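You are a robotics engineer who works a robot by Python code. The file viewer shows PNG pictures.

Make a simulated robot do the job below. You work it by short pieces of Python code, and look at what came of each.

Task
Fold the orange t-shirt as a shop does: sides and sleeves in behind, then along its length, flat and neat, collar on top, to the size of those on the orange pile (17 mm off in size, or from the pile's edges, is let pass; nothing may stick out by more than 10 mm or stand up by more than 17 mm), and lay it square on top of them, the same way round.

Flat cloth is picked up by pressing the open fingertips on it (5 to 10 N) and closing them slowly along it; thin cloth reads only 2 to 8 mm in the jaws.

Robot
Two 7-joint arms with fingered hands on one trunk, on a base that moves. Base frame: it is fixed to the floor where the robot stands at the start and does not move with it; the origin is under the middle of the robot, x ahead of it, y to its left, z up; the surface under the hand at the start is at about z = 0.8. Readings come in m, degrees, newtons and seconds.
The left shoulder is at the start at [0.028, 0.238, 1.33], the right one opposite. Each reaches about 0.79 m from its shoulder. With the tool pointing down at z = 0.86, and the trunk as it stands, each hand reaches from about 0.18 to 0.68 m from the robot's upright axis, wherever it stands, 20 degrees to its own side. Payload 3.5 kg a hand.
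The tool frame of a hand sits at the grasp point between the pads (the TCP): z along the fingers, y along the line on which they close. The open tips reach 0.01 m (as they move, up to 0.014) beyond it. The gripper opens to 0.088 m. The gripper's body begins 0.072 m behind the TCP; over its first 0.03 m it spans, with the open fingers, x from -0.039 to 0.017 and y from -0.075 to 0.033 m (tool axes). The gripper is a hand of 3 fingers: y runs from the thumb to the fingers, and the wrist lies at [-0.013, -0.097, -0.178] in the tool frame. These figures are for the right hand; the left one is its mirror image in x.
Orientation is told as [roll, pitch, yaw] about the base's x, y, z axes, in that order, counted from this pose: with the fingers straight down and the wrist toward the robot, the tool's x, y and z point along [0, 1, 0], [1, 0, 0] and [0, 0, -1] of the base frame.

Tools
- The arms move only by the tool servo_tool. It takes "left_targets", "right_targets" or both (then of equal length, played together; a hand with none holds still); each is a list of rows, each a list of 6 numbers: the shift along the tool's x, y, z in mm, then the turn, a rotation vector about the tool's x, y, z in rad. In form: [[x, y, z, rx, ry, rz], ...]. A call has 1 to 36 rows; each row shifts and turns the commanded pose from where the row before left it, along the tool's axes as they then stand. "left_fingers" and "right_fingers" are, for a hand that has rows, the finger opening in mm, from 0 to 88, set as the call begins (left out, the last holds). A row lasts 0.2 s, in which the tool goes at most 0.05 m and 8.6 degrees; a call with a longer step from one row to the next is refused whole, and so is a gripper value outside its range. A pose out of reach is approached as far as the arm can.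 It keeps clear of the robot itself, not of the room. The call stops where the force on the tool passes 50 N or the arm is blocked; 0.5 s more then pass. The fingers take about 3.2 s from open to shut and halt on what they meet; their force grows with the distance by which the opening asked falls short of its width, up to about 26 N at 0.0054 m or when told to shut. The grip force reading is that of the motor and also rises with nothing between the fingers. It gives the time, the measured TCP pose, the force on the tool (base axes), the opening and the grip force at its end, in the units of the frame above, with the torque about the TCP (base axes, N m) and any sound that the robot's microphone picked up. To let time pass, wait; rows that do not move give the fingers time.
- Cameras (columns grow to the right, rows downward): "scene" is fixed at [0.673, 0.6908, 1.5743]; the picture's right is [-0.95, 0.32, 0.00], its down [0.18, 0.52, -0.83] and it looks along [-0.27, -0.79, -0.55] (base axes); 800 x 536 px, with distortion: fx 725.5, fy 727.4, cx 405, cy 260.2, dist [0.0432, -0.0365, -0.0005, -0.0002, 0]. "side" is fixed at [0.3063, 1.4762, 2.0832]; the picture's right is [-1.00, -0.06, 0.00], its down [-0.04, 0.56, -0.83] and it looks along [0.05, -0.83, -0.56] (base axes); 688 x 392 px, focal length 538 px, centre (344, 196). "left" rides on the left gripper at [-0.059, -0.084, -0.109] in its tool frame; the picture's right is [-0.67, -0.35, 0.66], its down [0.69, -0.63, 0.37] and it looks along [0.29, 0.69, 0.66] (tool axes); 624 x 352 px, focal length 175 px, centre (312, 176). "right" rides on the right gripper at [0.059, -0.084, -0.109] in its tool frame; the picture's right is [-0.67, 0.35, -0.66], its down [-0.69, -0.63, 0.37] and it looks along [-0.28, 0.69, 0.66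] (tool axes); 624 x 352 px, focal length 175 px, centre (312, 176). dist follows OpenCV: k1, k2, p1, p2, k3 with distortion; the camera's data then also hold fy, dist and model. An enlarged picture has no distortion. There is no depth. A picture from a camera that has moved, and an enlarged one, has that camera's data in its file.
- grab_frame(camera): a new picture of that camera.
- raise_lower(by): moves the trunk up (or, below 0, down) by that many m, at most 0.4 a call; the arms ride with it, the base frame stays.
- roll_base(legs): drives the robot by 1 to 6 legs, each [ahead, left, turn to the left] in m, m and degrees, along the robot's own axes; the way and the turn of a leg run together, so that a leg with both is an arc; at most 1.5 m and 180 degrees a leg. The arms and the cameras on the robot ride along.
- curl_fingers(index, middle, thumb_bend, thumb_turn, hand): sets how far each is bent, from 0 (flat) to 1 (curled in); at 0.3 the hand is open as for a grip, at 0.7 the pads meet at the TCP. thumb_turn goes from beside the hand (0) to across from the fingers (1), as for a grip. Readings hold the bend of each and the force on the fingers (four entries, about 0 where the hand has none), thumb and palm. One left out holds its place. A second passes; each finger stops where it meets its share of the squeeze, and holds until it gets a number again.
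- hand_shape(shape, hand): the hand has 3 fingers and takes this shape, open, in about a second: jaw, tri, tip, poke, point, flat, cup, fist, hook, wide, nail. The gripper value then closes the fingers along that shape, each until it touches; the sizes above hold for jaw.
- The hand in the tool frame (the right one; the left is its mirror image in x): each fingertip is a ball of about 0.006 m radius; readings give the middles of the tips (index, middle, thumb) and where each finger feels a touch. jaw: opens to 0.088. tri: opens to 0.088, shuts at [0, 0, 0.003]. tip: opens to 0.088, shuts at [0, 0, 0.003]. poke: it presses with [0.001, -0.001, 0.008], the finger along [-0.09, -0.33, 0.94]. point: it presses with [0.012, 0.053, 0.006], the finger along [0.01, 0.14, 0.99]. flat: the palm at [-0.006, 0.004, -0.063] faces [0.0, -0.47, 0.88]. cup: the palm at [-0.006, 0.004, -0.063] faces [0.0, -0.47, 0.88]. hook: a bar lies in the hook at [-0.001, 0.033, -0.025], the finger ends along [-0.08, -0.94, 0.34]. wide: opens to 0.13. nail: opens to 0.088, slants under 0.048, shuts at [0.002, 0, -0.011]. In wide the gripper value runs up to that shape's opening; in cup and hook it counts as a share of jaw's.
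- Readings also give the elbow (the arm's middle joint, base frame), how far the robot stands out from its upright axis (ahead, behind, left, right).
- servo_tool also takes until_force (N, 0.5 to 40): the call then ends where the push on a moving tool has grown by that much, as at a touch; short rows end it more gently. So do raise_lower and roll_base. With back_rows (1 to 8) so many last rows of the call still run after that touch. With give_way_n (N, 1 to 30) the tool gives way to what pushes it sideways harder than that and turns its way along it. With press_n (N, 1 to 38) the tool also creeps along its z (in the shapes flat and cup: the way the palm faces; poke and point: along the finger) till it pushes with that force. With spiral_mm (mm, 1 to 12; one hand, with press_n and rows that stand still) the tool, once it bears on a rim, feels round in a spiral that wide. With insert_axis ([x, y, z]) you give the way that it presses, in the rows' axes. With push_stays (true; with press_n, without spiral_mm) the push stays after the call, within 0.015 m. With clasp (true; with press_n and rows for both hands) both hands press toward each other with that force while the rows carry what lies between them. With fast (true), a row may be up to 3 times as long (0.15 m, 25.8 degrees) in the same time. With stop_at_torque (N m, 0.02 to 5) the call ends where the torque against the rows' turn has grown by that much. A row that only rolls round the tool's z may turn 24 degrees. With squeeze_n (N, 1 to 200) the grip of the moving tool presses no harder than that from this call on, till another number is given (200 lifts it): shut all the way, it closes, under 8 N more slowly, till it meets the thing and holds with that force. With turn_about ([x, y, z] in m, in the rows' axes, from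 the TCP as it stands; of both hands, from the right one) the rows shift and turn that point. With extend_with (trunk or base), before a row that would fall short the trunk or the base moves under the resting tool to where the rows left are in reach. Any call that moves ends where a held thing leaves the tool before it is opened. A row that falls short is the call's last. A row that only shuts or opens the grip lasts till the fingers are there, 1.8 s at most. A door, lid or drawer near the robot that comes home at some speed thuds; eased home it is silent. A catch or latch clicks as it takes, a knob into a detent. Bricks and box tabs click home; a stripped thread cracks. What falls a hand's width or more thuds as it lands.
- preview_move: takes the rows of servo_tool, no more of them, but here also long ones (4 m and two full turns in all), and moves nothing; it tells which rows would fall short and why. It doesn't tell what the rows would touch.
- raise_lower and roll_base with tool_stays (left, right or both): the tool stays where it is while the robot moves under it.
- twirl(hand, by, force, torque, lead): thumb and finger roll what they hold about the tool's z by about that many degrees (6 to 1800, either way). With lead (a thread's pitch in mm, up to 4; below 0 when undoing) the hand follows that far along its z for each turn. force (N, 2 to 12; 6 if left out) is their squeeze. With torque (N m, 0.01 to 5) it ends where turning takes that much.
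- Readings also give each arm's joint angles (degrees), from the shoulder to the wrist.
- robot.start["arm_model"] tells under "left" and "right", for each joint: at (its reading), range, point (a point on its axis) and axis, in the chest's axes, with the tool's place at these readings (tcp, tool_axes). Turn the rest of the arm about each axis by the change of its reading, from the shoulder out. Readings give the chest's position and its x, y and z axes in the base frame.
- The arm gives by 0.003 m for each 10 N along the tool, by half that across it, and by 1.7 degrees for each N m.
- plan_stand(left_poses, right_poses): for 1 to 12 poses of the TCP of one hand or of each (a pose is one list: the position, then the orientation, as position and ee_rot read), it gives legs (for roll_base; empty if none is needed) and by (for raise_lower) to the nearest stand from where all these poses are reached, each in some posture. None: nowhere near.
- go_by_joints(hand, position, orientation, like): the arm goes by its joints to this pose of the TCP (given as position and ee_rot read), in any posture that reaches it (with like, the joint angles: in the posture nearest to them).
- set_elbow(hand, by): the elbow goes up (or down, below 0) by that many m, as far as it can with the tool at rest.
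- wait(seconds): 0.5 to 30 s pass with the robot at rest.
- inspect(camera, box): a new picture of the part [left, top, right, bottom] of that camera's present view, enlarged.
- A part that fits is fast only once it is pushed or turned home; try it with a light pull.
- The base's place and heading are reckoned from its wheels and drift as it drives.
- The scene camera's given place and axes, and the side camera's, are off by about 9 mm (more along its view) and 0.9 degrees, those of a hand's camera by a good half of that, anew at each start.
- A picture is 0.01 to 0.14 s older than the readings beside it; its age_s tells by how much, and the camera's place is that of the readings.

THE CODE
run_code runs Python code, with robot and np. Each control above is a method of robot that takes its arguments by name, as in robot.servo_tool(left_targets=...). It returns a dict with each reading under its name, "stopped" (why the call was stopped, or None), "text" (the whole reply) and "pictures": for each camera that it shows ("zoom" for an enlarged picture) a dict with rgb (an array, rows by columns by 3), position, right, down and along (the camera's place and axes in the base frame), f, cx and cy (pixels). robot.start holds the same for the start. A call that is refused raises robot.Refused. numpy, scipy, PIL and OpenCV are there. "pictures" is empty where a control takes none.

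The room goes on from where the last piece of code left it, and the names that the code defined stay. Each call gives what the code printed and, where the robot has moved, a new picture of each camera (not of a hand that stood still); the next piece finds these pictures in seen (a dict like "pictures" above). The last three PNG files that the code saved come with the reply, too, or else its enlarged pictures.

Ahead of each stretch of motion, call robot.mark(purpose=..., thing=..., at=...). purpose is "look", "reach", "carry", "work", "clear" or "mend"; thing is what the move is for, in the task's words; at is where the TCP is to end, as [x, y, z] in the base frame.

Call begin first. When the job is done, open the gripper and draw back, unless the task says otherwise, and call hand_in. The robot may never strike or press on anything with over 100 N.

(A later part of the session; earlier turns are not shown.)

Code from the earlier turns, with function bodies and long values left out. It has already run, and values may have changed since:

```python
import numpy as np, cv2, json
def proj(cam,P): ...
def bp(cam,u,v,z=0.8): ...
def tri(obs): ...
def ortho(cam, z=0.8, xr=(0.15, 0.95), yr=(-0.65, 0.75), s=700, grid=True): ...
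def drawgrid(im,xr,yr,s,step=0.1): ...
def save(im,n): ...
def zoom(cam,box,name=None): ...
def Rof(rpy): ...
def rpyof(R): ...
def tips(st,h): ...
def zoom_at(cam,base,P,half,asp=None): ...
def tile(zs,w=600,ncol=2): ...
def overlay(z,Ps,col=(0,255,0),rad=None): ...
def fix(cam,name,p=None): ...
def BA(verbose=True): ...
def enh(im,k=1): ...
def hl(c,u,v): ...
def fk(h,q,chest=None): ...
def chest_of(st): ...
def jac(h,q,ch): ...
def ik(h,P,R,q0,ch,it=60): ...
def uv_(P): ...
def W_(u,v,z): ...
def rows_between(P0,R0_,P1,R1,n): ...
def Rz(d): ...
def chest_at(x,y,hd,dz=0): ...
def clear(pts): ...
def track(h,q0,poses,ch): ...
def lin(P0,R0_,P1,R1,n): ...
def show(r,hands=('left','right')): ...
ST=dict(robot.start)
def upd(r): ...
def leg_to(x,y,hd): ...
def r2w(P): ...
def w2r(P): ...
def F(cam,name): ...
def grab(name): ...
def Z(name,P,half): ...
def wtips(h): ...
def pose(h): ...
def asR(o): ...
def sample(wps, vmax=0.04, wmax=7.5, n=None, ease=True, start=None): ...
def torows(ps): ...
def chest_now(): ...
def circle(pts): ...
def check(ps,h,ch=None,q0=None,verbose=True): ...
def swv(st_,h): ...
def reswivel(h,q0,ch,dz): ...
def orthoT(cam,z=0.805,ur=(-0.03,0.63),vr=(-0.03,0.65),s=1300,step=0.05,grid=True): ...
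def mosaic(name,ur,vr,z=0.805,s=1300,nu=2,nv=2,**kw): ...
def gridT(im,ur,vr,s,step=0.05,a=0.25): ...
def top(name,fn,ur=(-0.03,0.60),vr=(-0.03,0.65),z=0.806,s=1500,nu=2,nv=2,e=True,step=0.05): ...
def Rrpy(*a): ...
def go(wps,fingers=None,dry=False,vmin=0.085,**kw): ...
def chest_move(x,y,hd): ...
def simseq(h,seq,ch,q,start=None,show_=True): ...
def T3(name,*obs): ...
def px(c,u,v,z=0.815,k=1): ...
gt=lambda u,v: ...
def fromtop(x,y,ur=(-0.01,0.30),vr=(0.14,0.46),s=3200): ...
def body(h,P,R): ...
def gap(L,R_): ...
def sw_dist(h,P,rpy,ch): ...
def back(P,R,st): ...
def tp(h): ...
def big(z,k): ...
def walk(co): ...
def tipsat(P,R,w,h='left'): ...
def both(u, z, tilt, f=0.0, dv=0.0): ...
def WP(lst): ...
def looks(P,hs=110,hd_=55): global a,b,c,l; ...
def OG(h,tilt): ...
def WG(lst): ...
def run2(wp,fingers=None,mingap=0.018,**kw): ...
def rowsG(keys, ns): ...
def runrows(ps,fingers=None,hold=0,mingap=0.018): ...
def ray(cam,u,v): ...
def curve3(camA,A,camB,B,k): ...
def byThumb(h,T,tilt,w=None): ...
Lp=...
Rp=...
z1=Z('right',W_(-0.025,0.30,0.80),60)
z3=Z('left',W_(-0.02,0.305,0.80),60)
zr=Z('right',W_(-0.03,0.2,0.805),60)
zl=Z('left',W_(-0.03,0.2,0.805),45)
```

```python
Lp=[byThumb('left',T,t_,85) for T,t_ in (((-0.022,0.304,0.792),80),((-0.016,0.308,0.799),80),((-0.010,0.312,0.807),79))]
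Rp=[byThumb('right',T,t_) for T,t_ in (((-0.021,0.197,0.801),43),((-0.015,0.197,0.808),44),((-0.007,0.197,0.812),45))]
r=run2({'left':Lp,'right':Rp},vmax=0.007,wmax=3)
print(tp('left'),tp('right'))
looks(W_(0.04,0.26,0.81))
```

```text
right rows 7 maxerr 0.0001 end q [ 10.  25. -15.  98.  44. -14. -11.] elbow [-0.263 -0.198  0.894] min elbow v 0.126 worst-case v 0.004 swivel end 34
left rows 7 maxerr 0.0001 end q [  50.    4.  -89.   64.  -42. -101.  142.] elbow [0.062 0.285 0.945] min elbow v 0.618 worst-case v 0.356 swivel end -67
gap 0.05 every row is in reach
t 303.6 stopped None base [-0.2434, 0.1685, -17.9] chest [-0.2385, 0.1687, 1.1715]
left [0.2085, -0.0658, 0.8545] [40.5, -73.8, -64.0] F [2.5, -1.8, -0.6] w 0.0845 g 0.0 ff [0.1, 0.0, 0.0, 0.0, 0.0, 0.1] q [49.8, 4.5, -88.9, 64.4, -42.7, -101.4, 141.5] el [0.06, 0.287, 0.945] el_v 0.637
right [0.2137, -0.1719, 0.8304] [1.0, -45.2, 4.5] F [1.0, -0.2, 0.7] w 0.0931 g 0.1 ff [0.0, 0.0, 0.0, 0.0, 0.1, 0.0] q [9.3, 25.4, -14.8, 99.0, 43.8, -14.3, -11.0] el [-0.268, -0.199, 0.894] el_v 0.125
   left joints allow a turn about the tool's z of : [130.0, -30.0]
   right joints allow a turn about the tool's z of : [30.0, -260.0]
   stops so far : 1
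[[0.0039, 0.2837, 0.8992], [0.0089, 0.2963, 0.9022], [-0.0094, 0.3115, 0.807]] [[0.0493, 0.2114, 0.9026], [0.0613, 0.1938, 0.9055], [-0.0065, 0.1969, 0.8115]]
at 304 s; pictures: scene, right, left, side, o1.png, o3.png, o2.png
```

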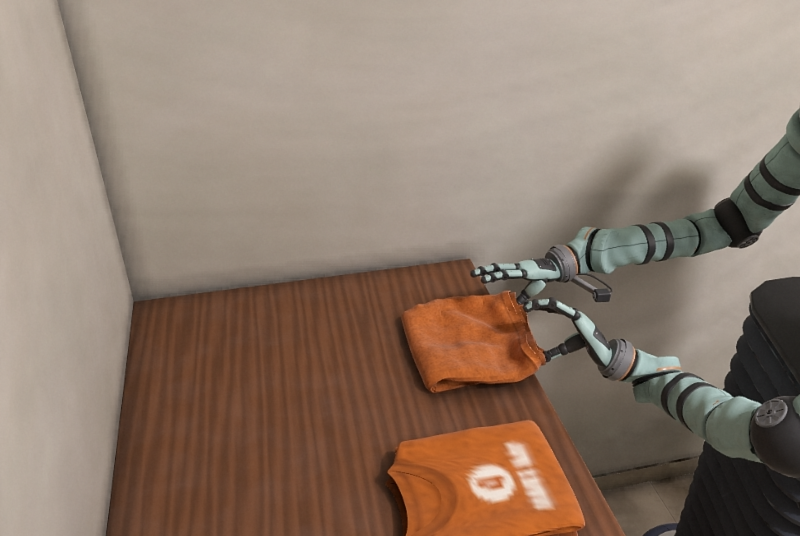

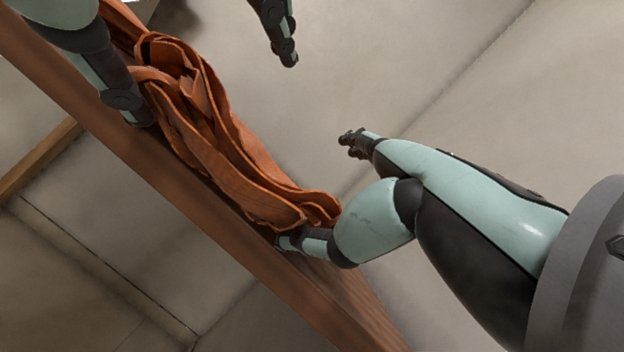

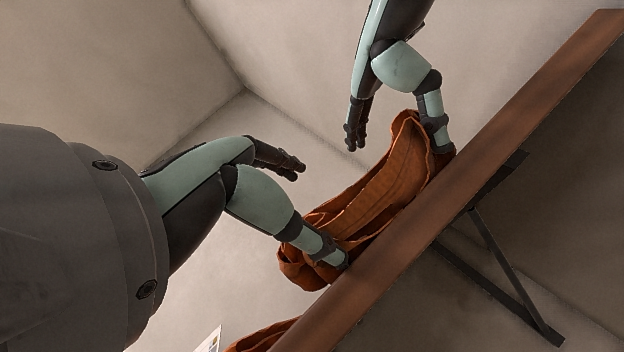

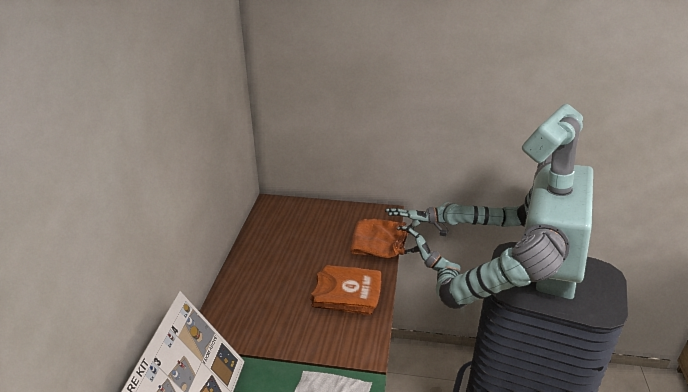

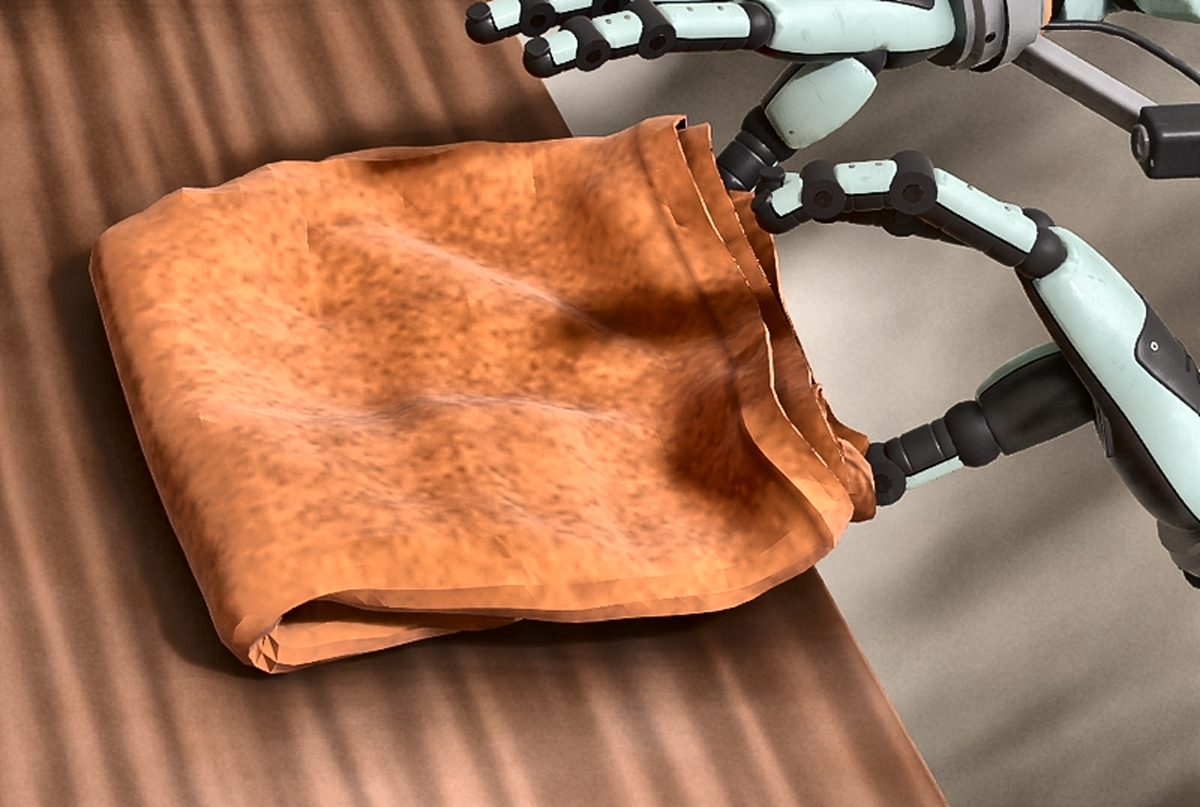

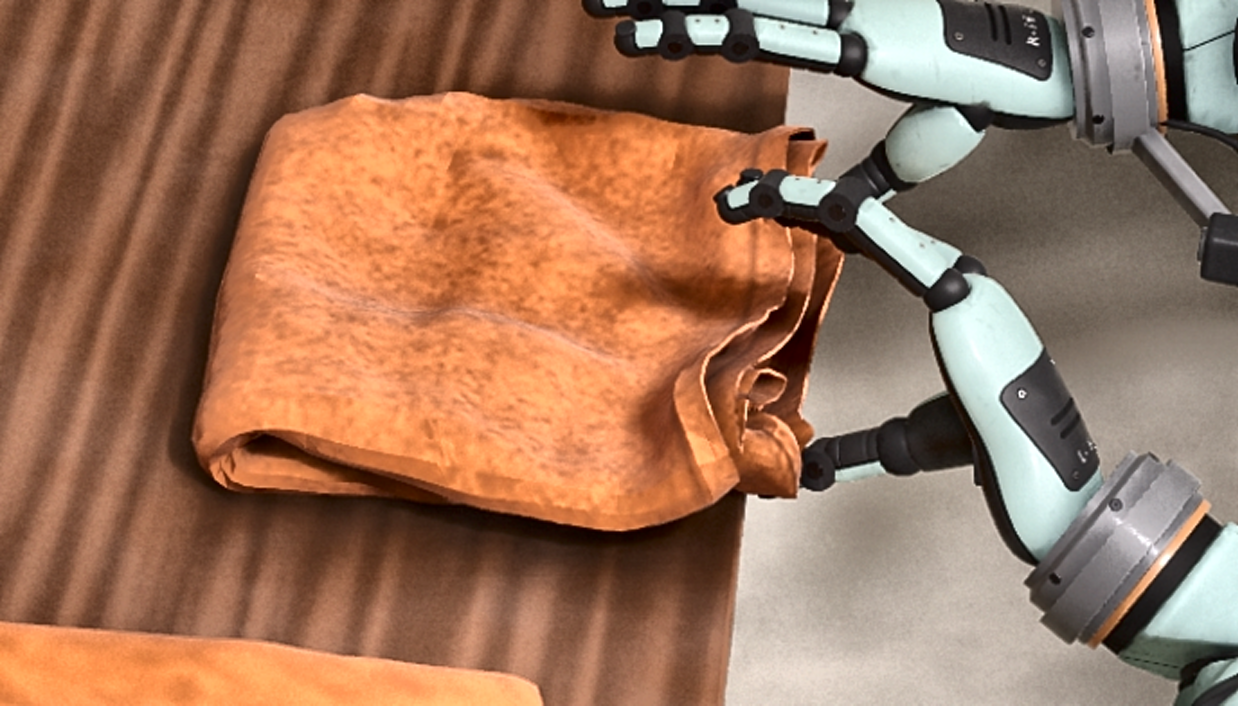

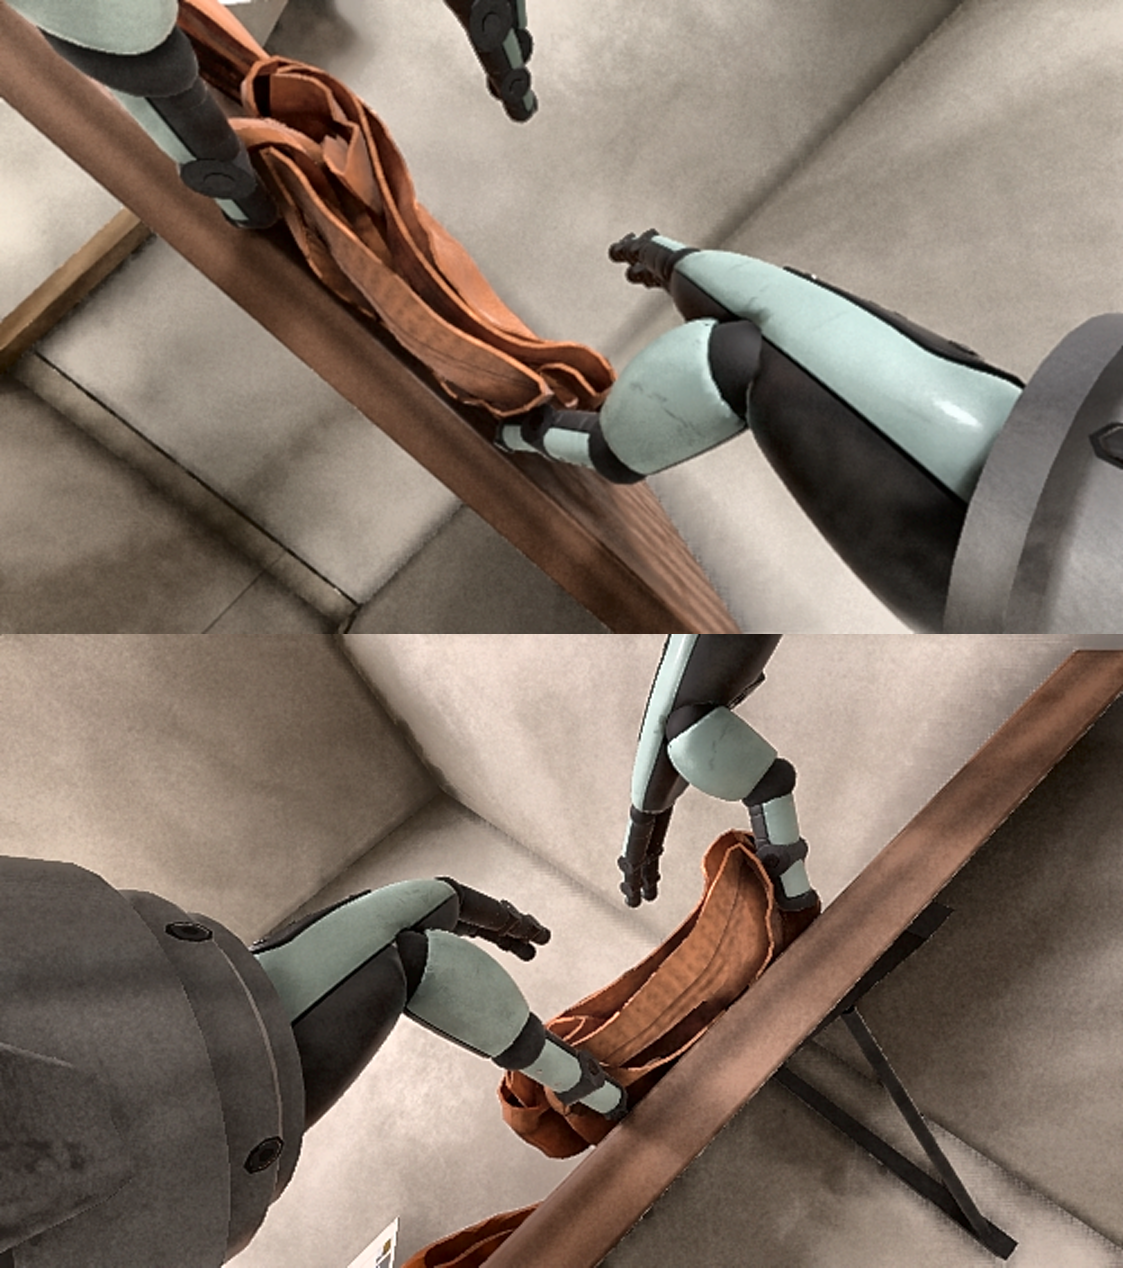

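```python
zr=Z('right',W_(-0.01,0.258,0.825),150); zl=Z('left',W_(-0.01,0.258,0.825),150)
save(big(zr,2.4),'o1.png'); save(big(zl,2.4),'o2.png')
c=Z('side',W_(0.0,0.30,0.825),28); a=Z('scene',W_(0.0,0.30,0.825),55)
save(np.vstack([big(c,1.6),big(a,1.376)[:,:1100]]),'o3.png')
```

```text
Traceback (most recent call last):
  File "code186", line 4, in <module>
    save(np.vstack([big(c,1.6),big(a,1.376)[:,:1100]]),'o3.png')
         ~~~~~~~~~^^^^^^^^^^^^^^^^^^^^^^^^^^^^^^^^^^^^
ValueError: all the input array dimensions except for the concatenation axis must match exactly, but along dimension 1, the array at index 0 has size 1101 and the array at index 1 has size 1100
at 304 s; pictures: o1.png, o2.png
```

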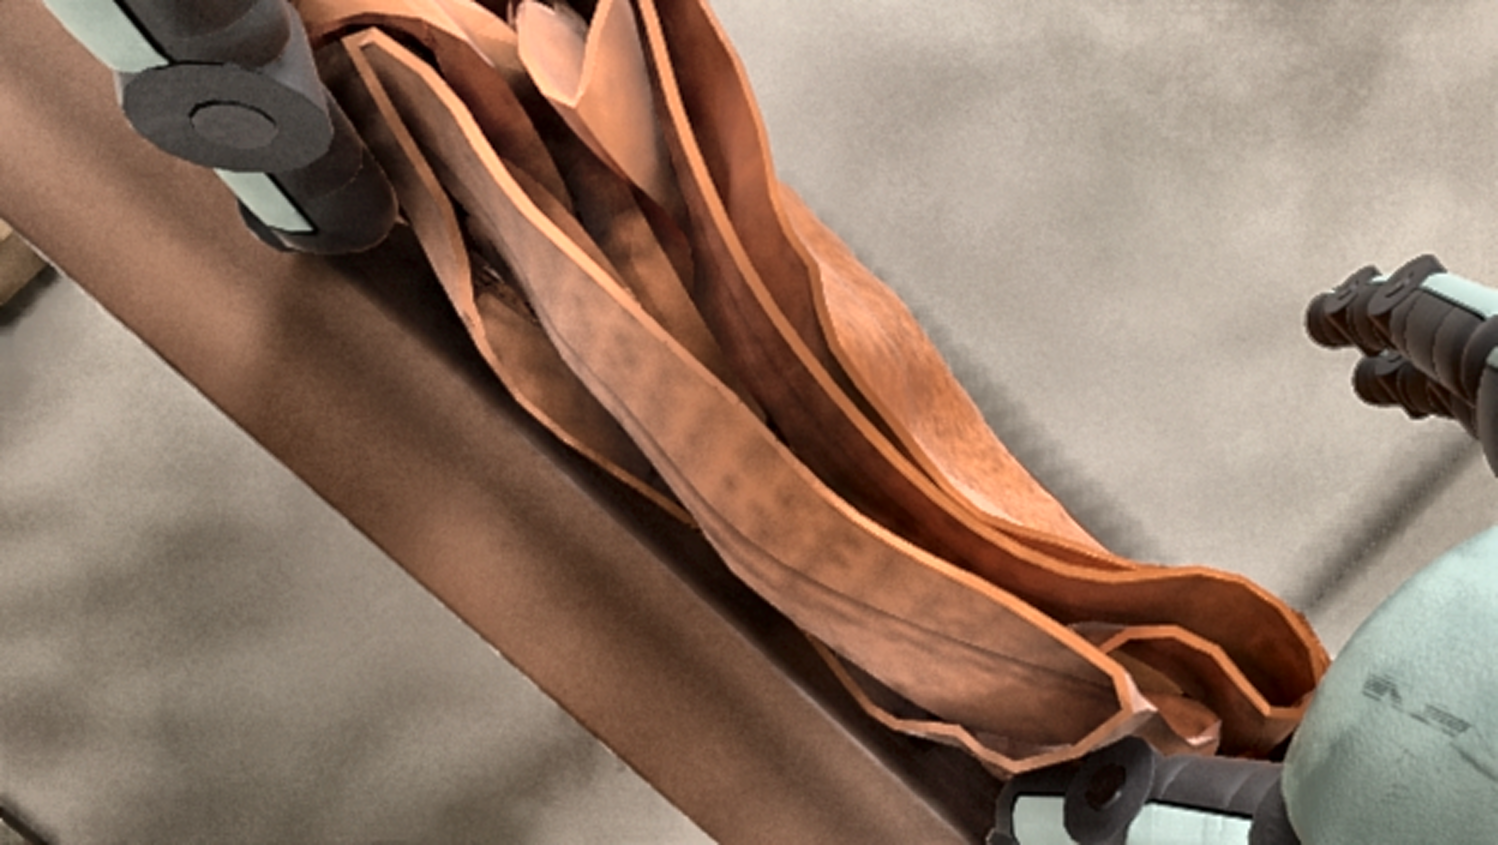

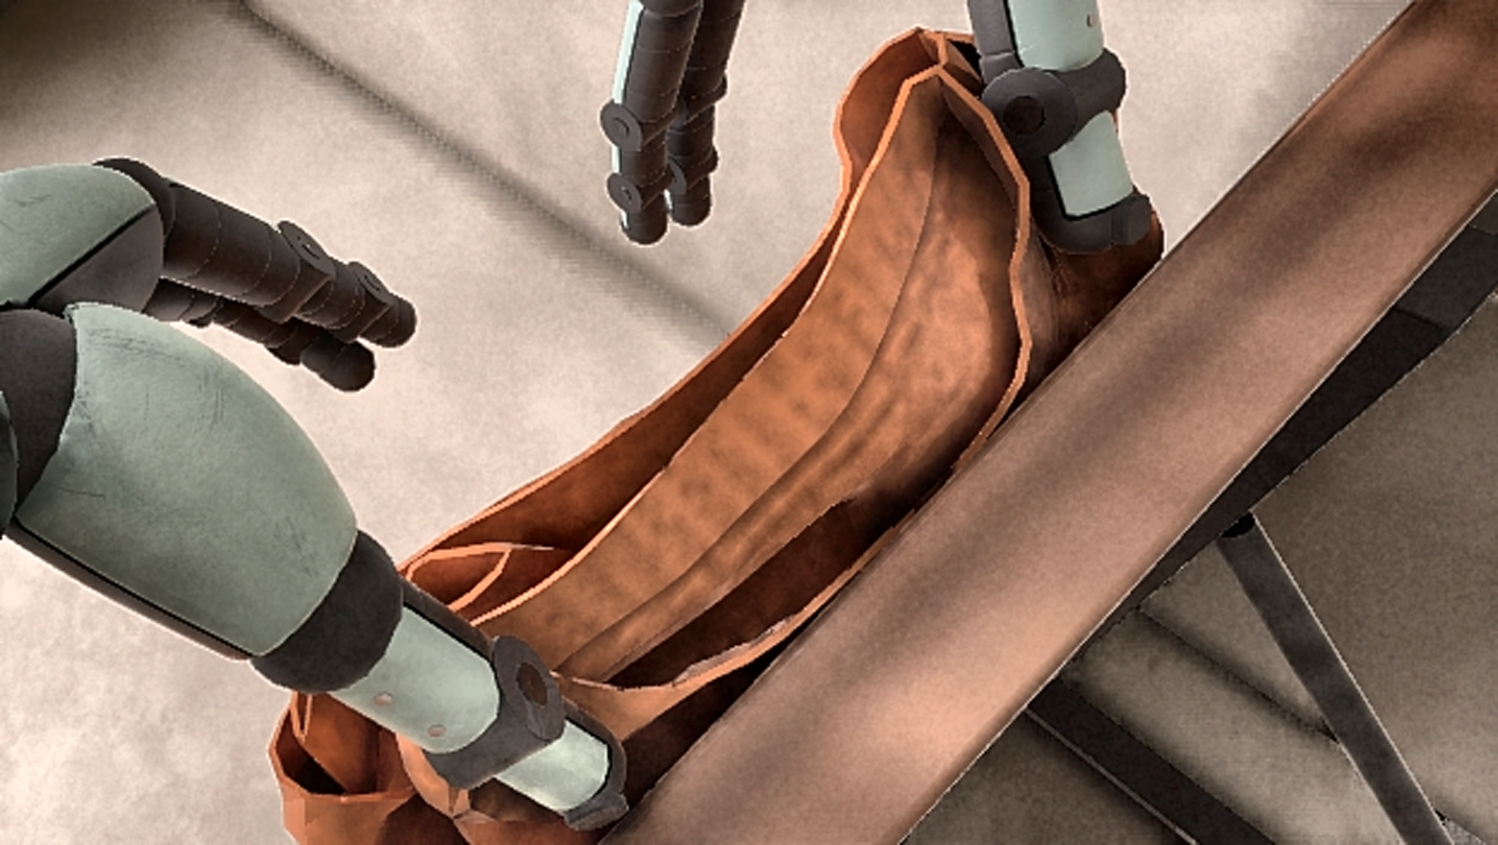

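```python
save(big(c,1.7),'o1.png'); save(big(a,1.5),'o2.png')
zr2=Z('right',W_(-0.01,0.315,0.835),75); save(big(zr2,2),'o3.png')
T3('neckR',(zr,1145,710,2.4),(zl,938,70,2.4))
```

```text
neckR [-0.03   0.204] z 0.8366 [0. 0.]
at 304 s; pictures: o1.png, o2.png, o3.png
```

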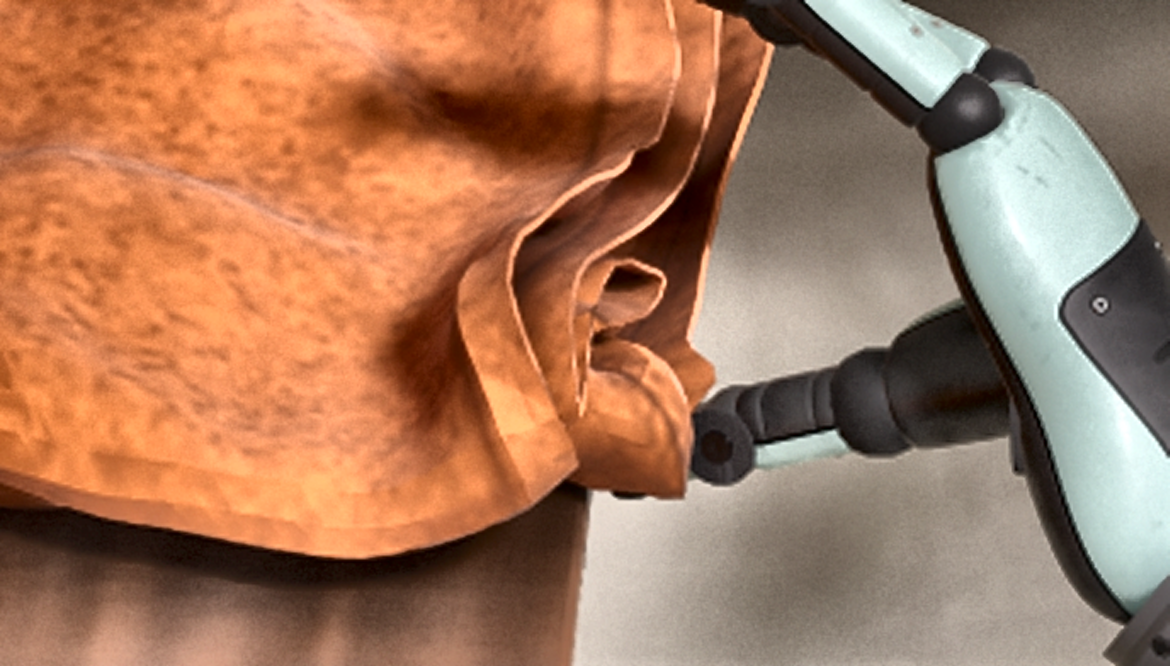

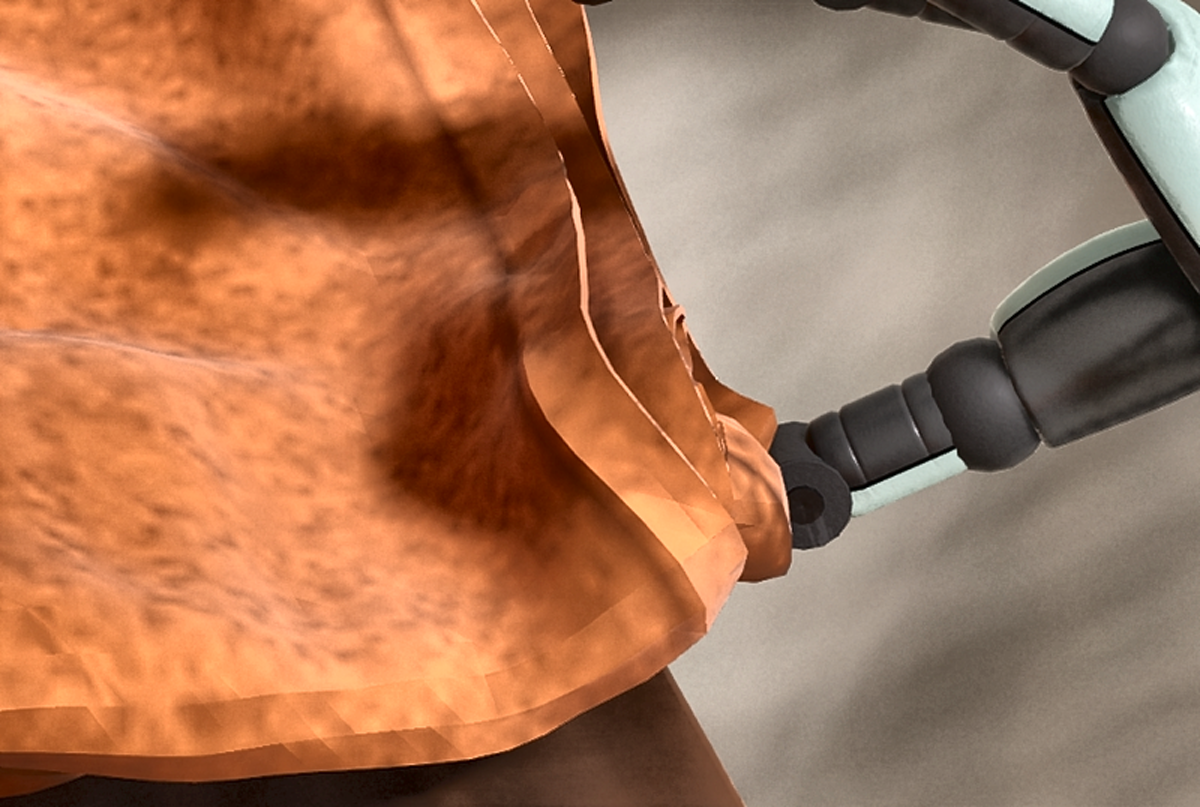

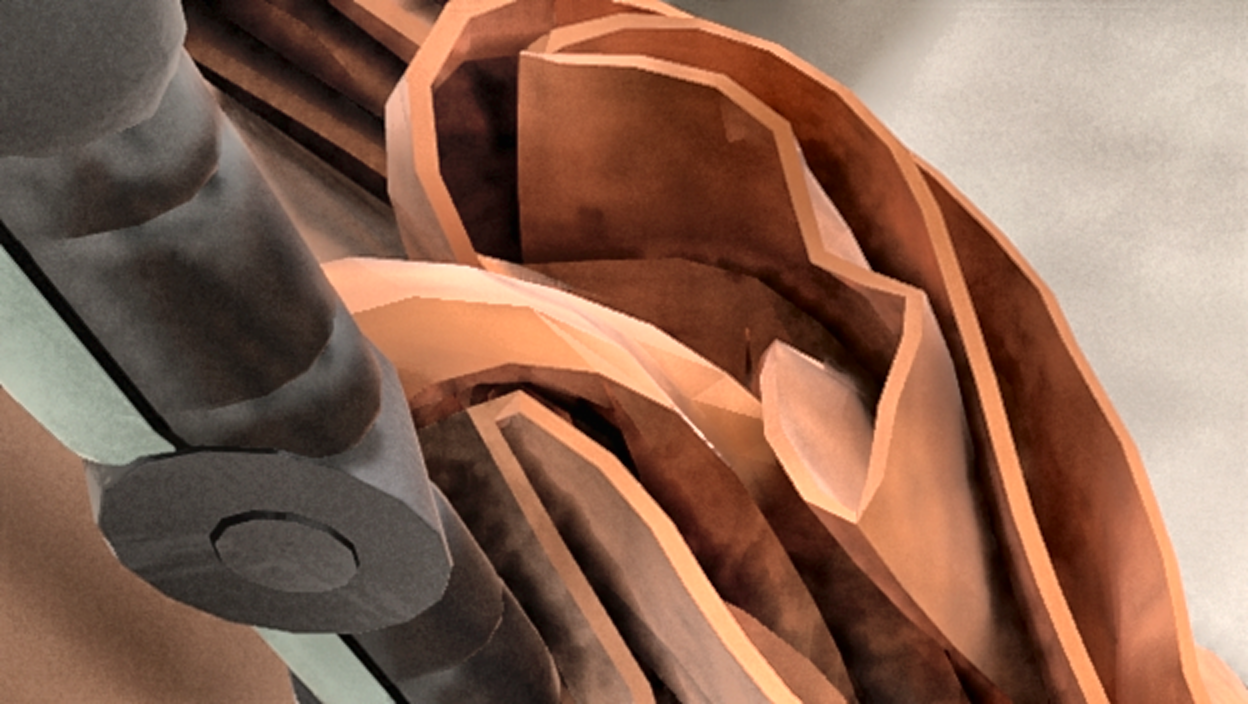

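```python
T3('neckL',(zr2,520,392,2),(c,714,382,1.7),(a,775,410,1.5))
T3('flap tip',(zr2,858,518,2),(c,663,280,1.7))
T3('inner fold',(zr2,520,52,2),(c,582,412,1.7))
T3('outer corner',(zr2,425,85,2),(c,578,465,1.7),(a,746,555,1.5))
curve3(zr2,[(930,168),(1045,292),(1130,440),(1180,600)],c,[(x*2/1.7,y*2/1.7) for x,y in [(578,455),(540,380),(512,290),(520,240),(570,195),(630,155),(662,135),(678,70)]],2)
curve3(zr2,[(700,22),(850,95),(935,210),(1000,430)],c,[(x*2/1.7,y*2/1.7) for x,y in [(582,412),(575,330),(578,275),(620,240),(680,185),(705,130)]],2)
i1=top('scene',None,ur=(-0.08,0.22),vr=(0.10,0.40),z=0.82,s=2400,step=0.02)
i2=top('side',None,ur=(-0.08,0.22),vr=(0.10,0.40),z=0.82,s=2400,step=0.02)
save(np.hstack([i1,i2]),'o1.png')
```

```text
neckL [-0.022  0.31 ] z 0.8290 [0.002 0.003 0.001]
flap tip [-0.012  0.297] z 0.8377 [0.001 0.001]
inner fold [-0.001  0.342] z 0.8435 [0.001 0.001]
outer corner [-0.001  0.346] z 0.8364 [0.001 0.002 0.001]
(930, 168) [0.012 0.327] 0.8598 0.0
(1045, 292) [0.009 0.312] 0.8592 0.0
(1130, 440) [0.002 0.296] 0.8555 0.0
(1180, 600) [-0.002  0.283] 0.8495 0.0
(700, 22) [0.001 0.336] 0.8547 0.0002
(850, 95) [0.001 0.326] 0.8588 0.0
(935, 210) [-0.005  0.312] 0.857 0.0
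(1000, 430) [-0.008  0.297] 0.8492 0.0
at 304 s; pictures: o1.png
```

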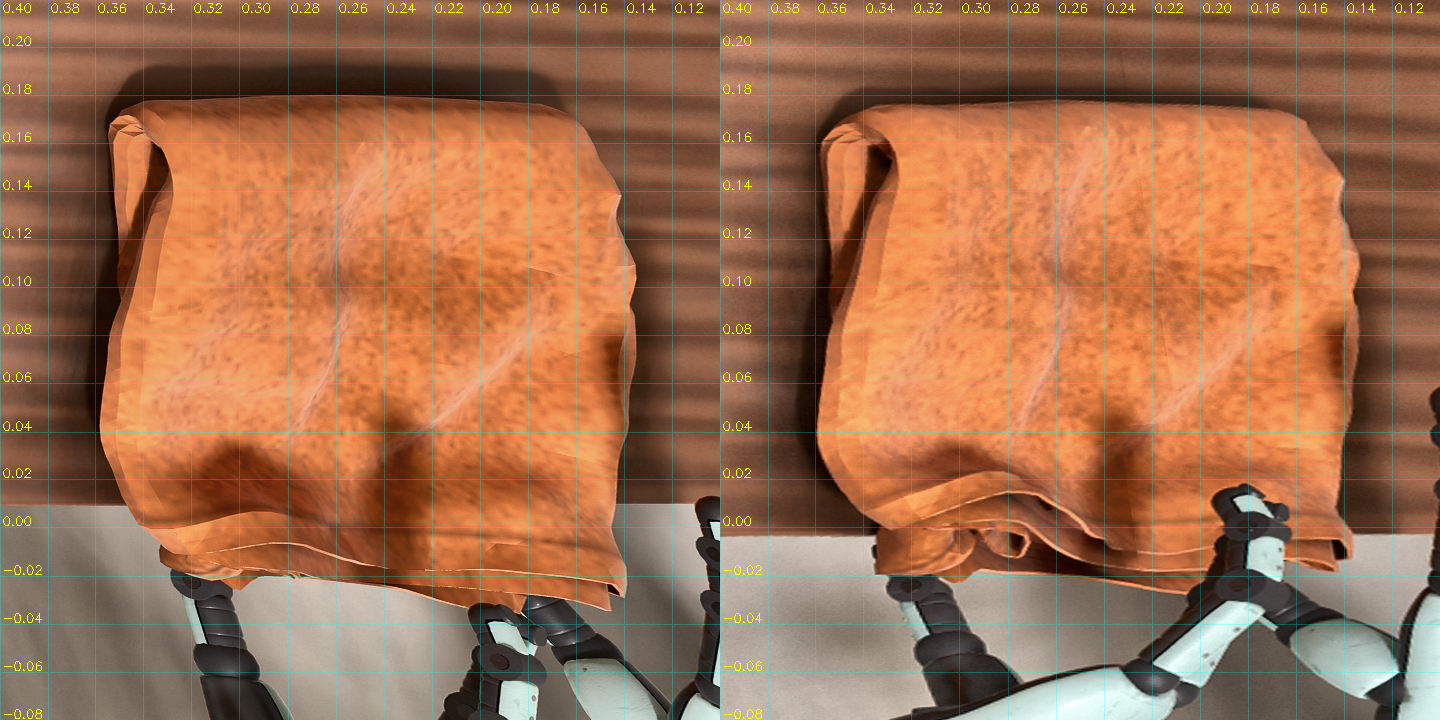

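```python
def thumbw(h,T,tilt,w):
    R=OG(h,tilt); t_=np.array([0,-(w/2000+0.0062),0.0015 if w>75 else 0.0027]); return (W_(*T)-R@t_,R)
keys=[((-0.011,0.312,0.803),79,81),((-0.0115,0.312,0.797),79,75.5),((-0.0115,0.312,0.791),80,70),((-0.0115,0.312,0.786),80,64.5),((-0.011,0.312,0.783),80,59),((-0.011,0.312,0.782),80,56)]
ps=[pose('left')]+[thumbw('left',*k_) for k_ in keys]
rows=torows(ps)+[[0]*6]
print(robot.preview_move(left_targets=rows)['text'].split('\n')[0], min(gap(p_,pose('right'))[0] for p_ in ps))
r=upd(robot.servo_tool(left_targets=rows,left_fingers=56)); show(r); print(tp('left'))
zr2=Z('right',W_(-0.015,0.31,0.81),85); save(big(zr2,2),'o3.png')
c=Z('side',W_(0.0,0.30,0.815),28); save(big(c,1.7),'o1.png')
z3=Z('left',W_(-0.02,0.30,0.80),70); save(big(z3,2),'o2.png')
```

```text
every row is in reach 0.05
t 305.5 stopped None base [-0.2434, 0.1685, -17.9] chest [-0.2384, 0.1687, 1.1712]
left [0.2041, -0.0607, 0.815] [43.5, -73.8, -66.5] F [3.1, -1.0, 0.8] w 0.0577 g 0.0 ff [0.1, 0.0, 0.0, 0.0, 0.0, 0.1] q [47.1, -0.4, -91.6, 52.0, -44.1, -103.1, 149.6] el [0.036, 0.272, 0.934] el_v 0.62
right [0.2135, -0.1719, 0.8304] [1.0, -45.2, 4.5] F [1.0, -0.5, 0.4] w 0.0931 g 0.0 ff [0.1, 0.0, 0.0, 0.1, 0.0, 0.0] q [9.3, 25.4, -14.7, 99.2, 43.8, -14.5, -10.9] el [-0.268, -0.199, 0.894] el_v 0.125
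   left joints allow a turn about the tool's z of : [130.0, -20.0]
   stops so far : 1
[[-0.0031, 0.2908, 0.8452], [0.0021, 0.3055, 0.8497], [-0.0111, 0.3128, 0.7808]]
at 305 s; pictures: scene, left, side, o3.png, o1.png, o2.png
```

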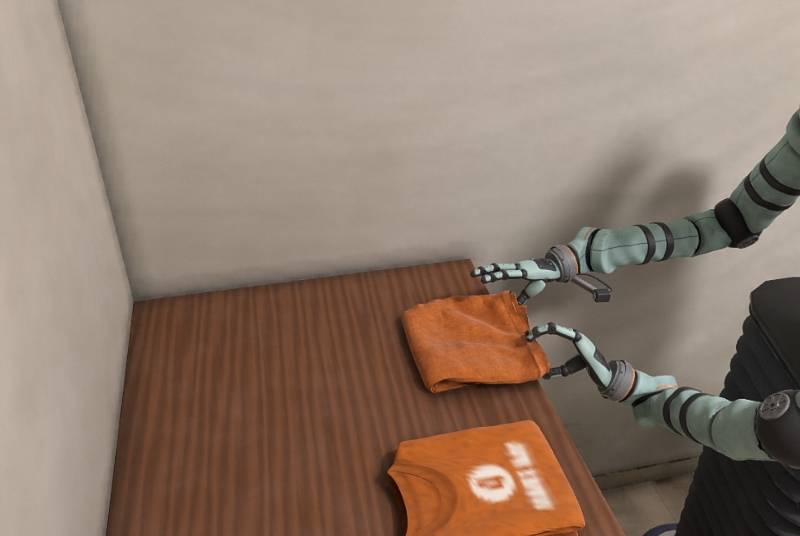

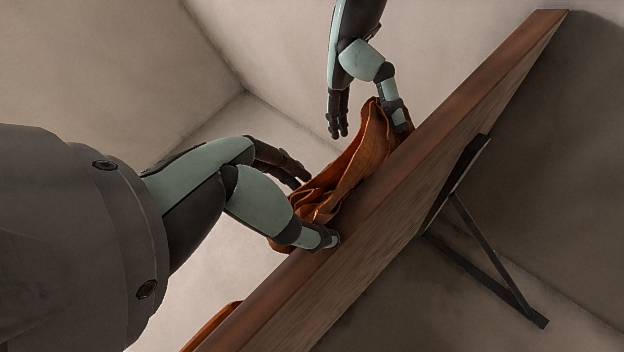

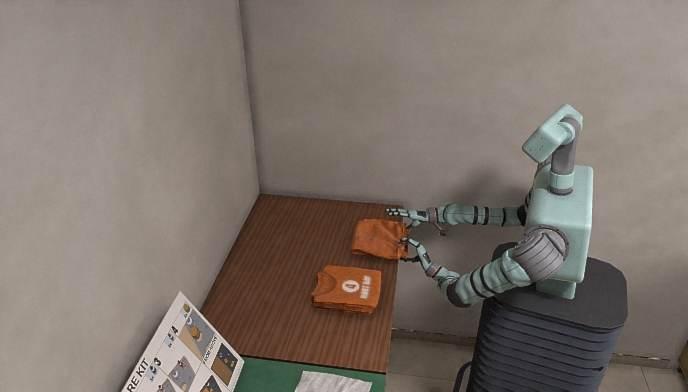

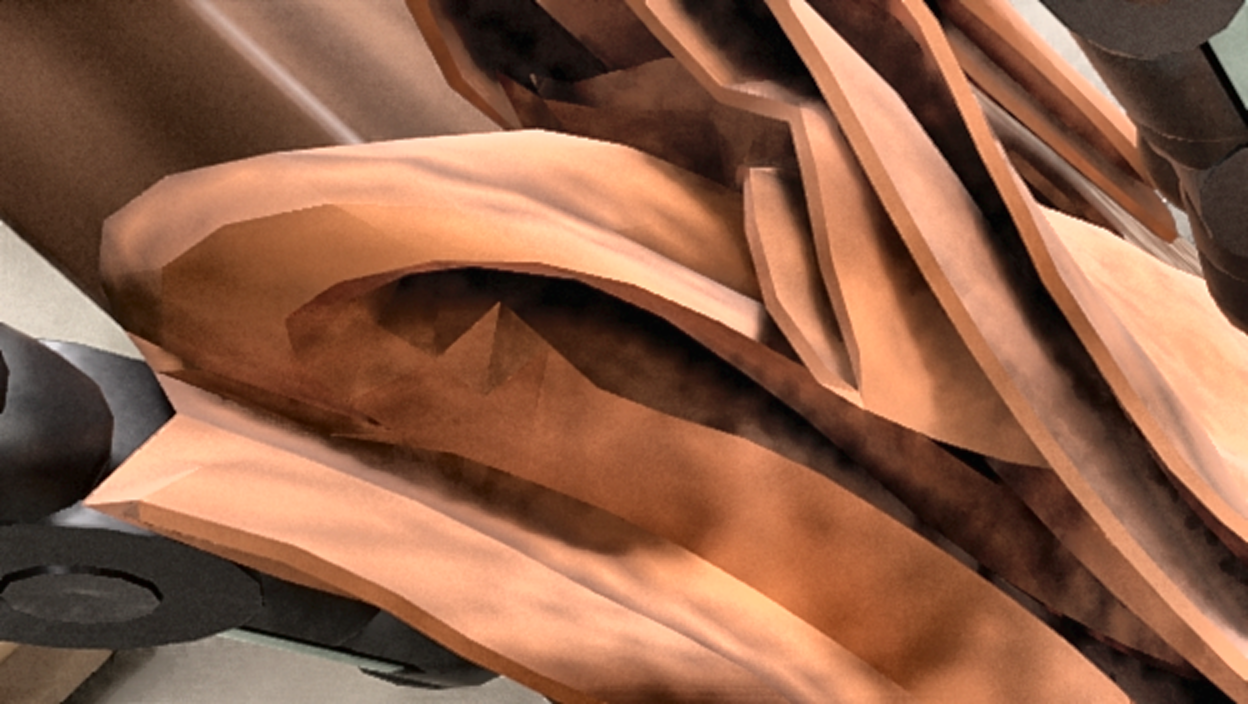

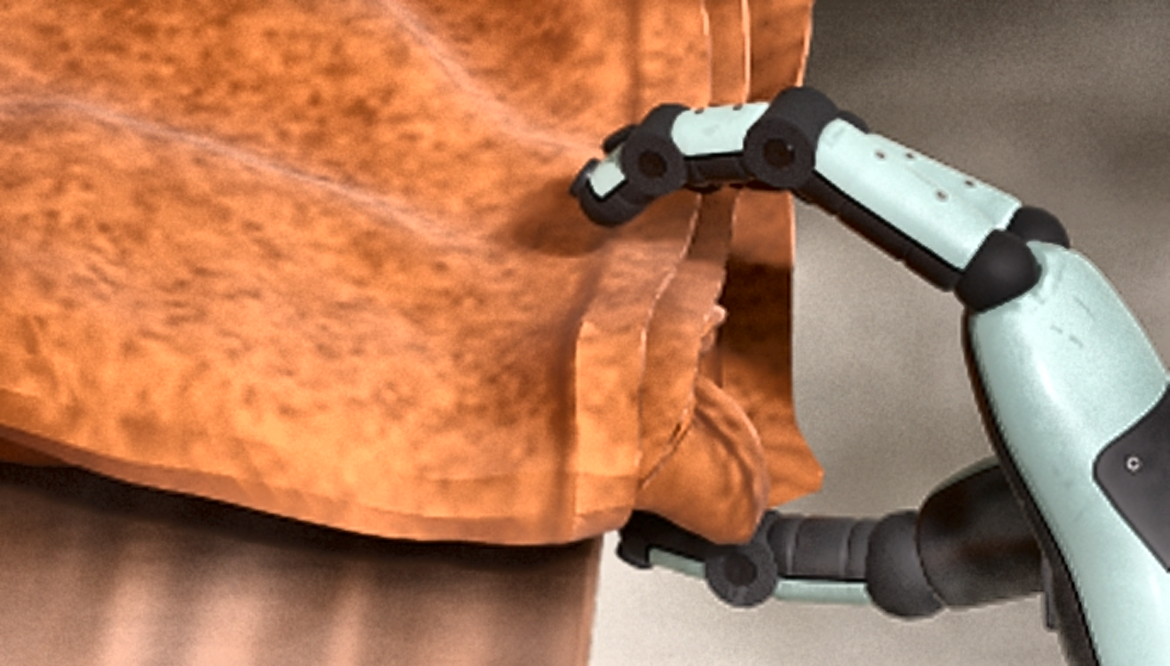

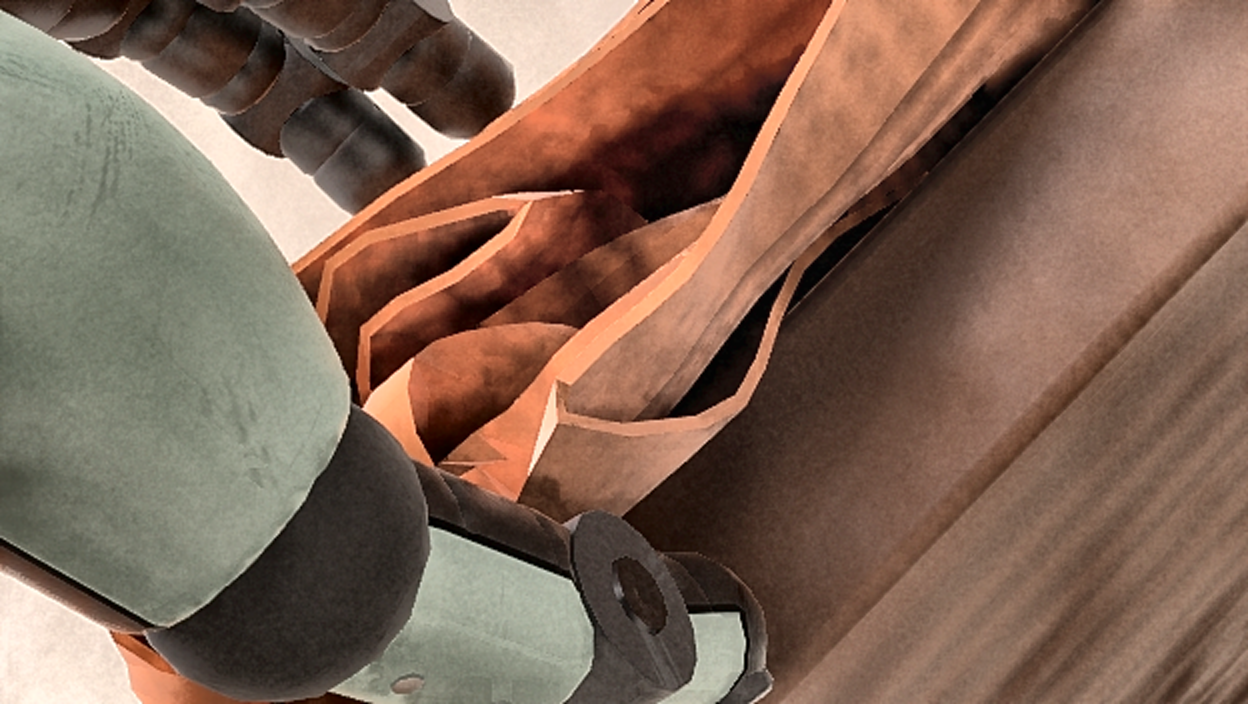

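```python
T3('neckL',(zr2,85,503,2),(z3,556,385,2))
T3('flap tip',(zr2,858,402,2),(z3,530,202,2))
curve3(zr2,[(920,10),(985,140),(1040,265),(1170,470)],c,[(x*2/1.7,y*2/1.7) for x,y in [(632,520),(640,440),(645,350),(665,285),(690,245),(700,190)]],2)
curve3(zr2,[(790,15),(870,170),(950,320),(1050,460)],c,[(x*2/1.7,y*2/1.7) for x,y in [(640,485),(690,425),(697,350),(722,270),(735,200),(750,100)]],2)
zl=Z('left',W_(-0.015,0.19,0.83),50); a=Z('scene',W_(-0.01,0.19,0.84),45); zr=Z('right',W_(-0.015,0.2,0.835),80)
save(big(zl,2),'o1.png'); save(big(a,1.5),'o2.png'); save(big(zr,2),'o3.png')
```

```text
neckL [-0.038  0.306] z 0.7934 [0. 0.]
flap tip [-0.017  0.296] z 0.8200 [0. 0.]
(920, 10) [-0.011  0.317] 0.8429 0.0
(985, 140) [-0.013  0.306] 0.8395 0.0
(1040, 265) [-0.014  0.296] 0.8358 0.0
(1170, 470) [-0.014  0.279] 0.8315 0.0
(790, 15) [-0.018  0.316] 0.8369 0.0
(870, 170) [-0.019  0.305] 0.8331 0.0
(950, 320) [-0.02   0.294] 0.8294 0.0
(1050, 460) [-0.02   0.282] 0.8272 0.0
at 305 s; pictures: o1.png, o2.png, o3.png
```

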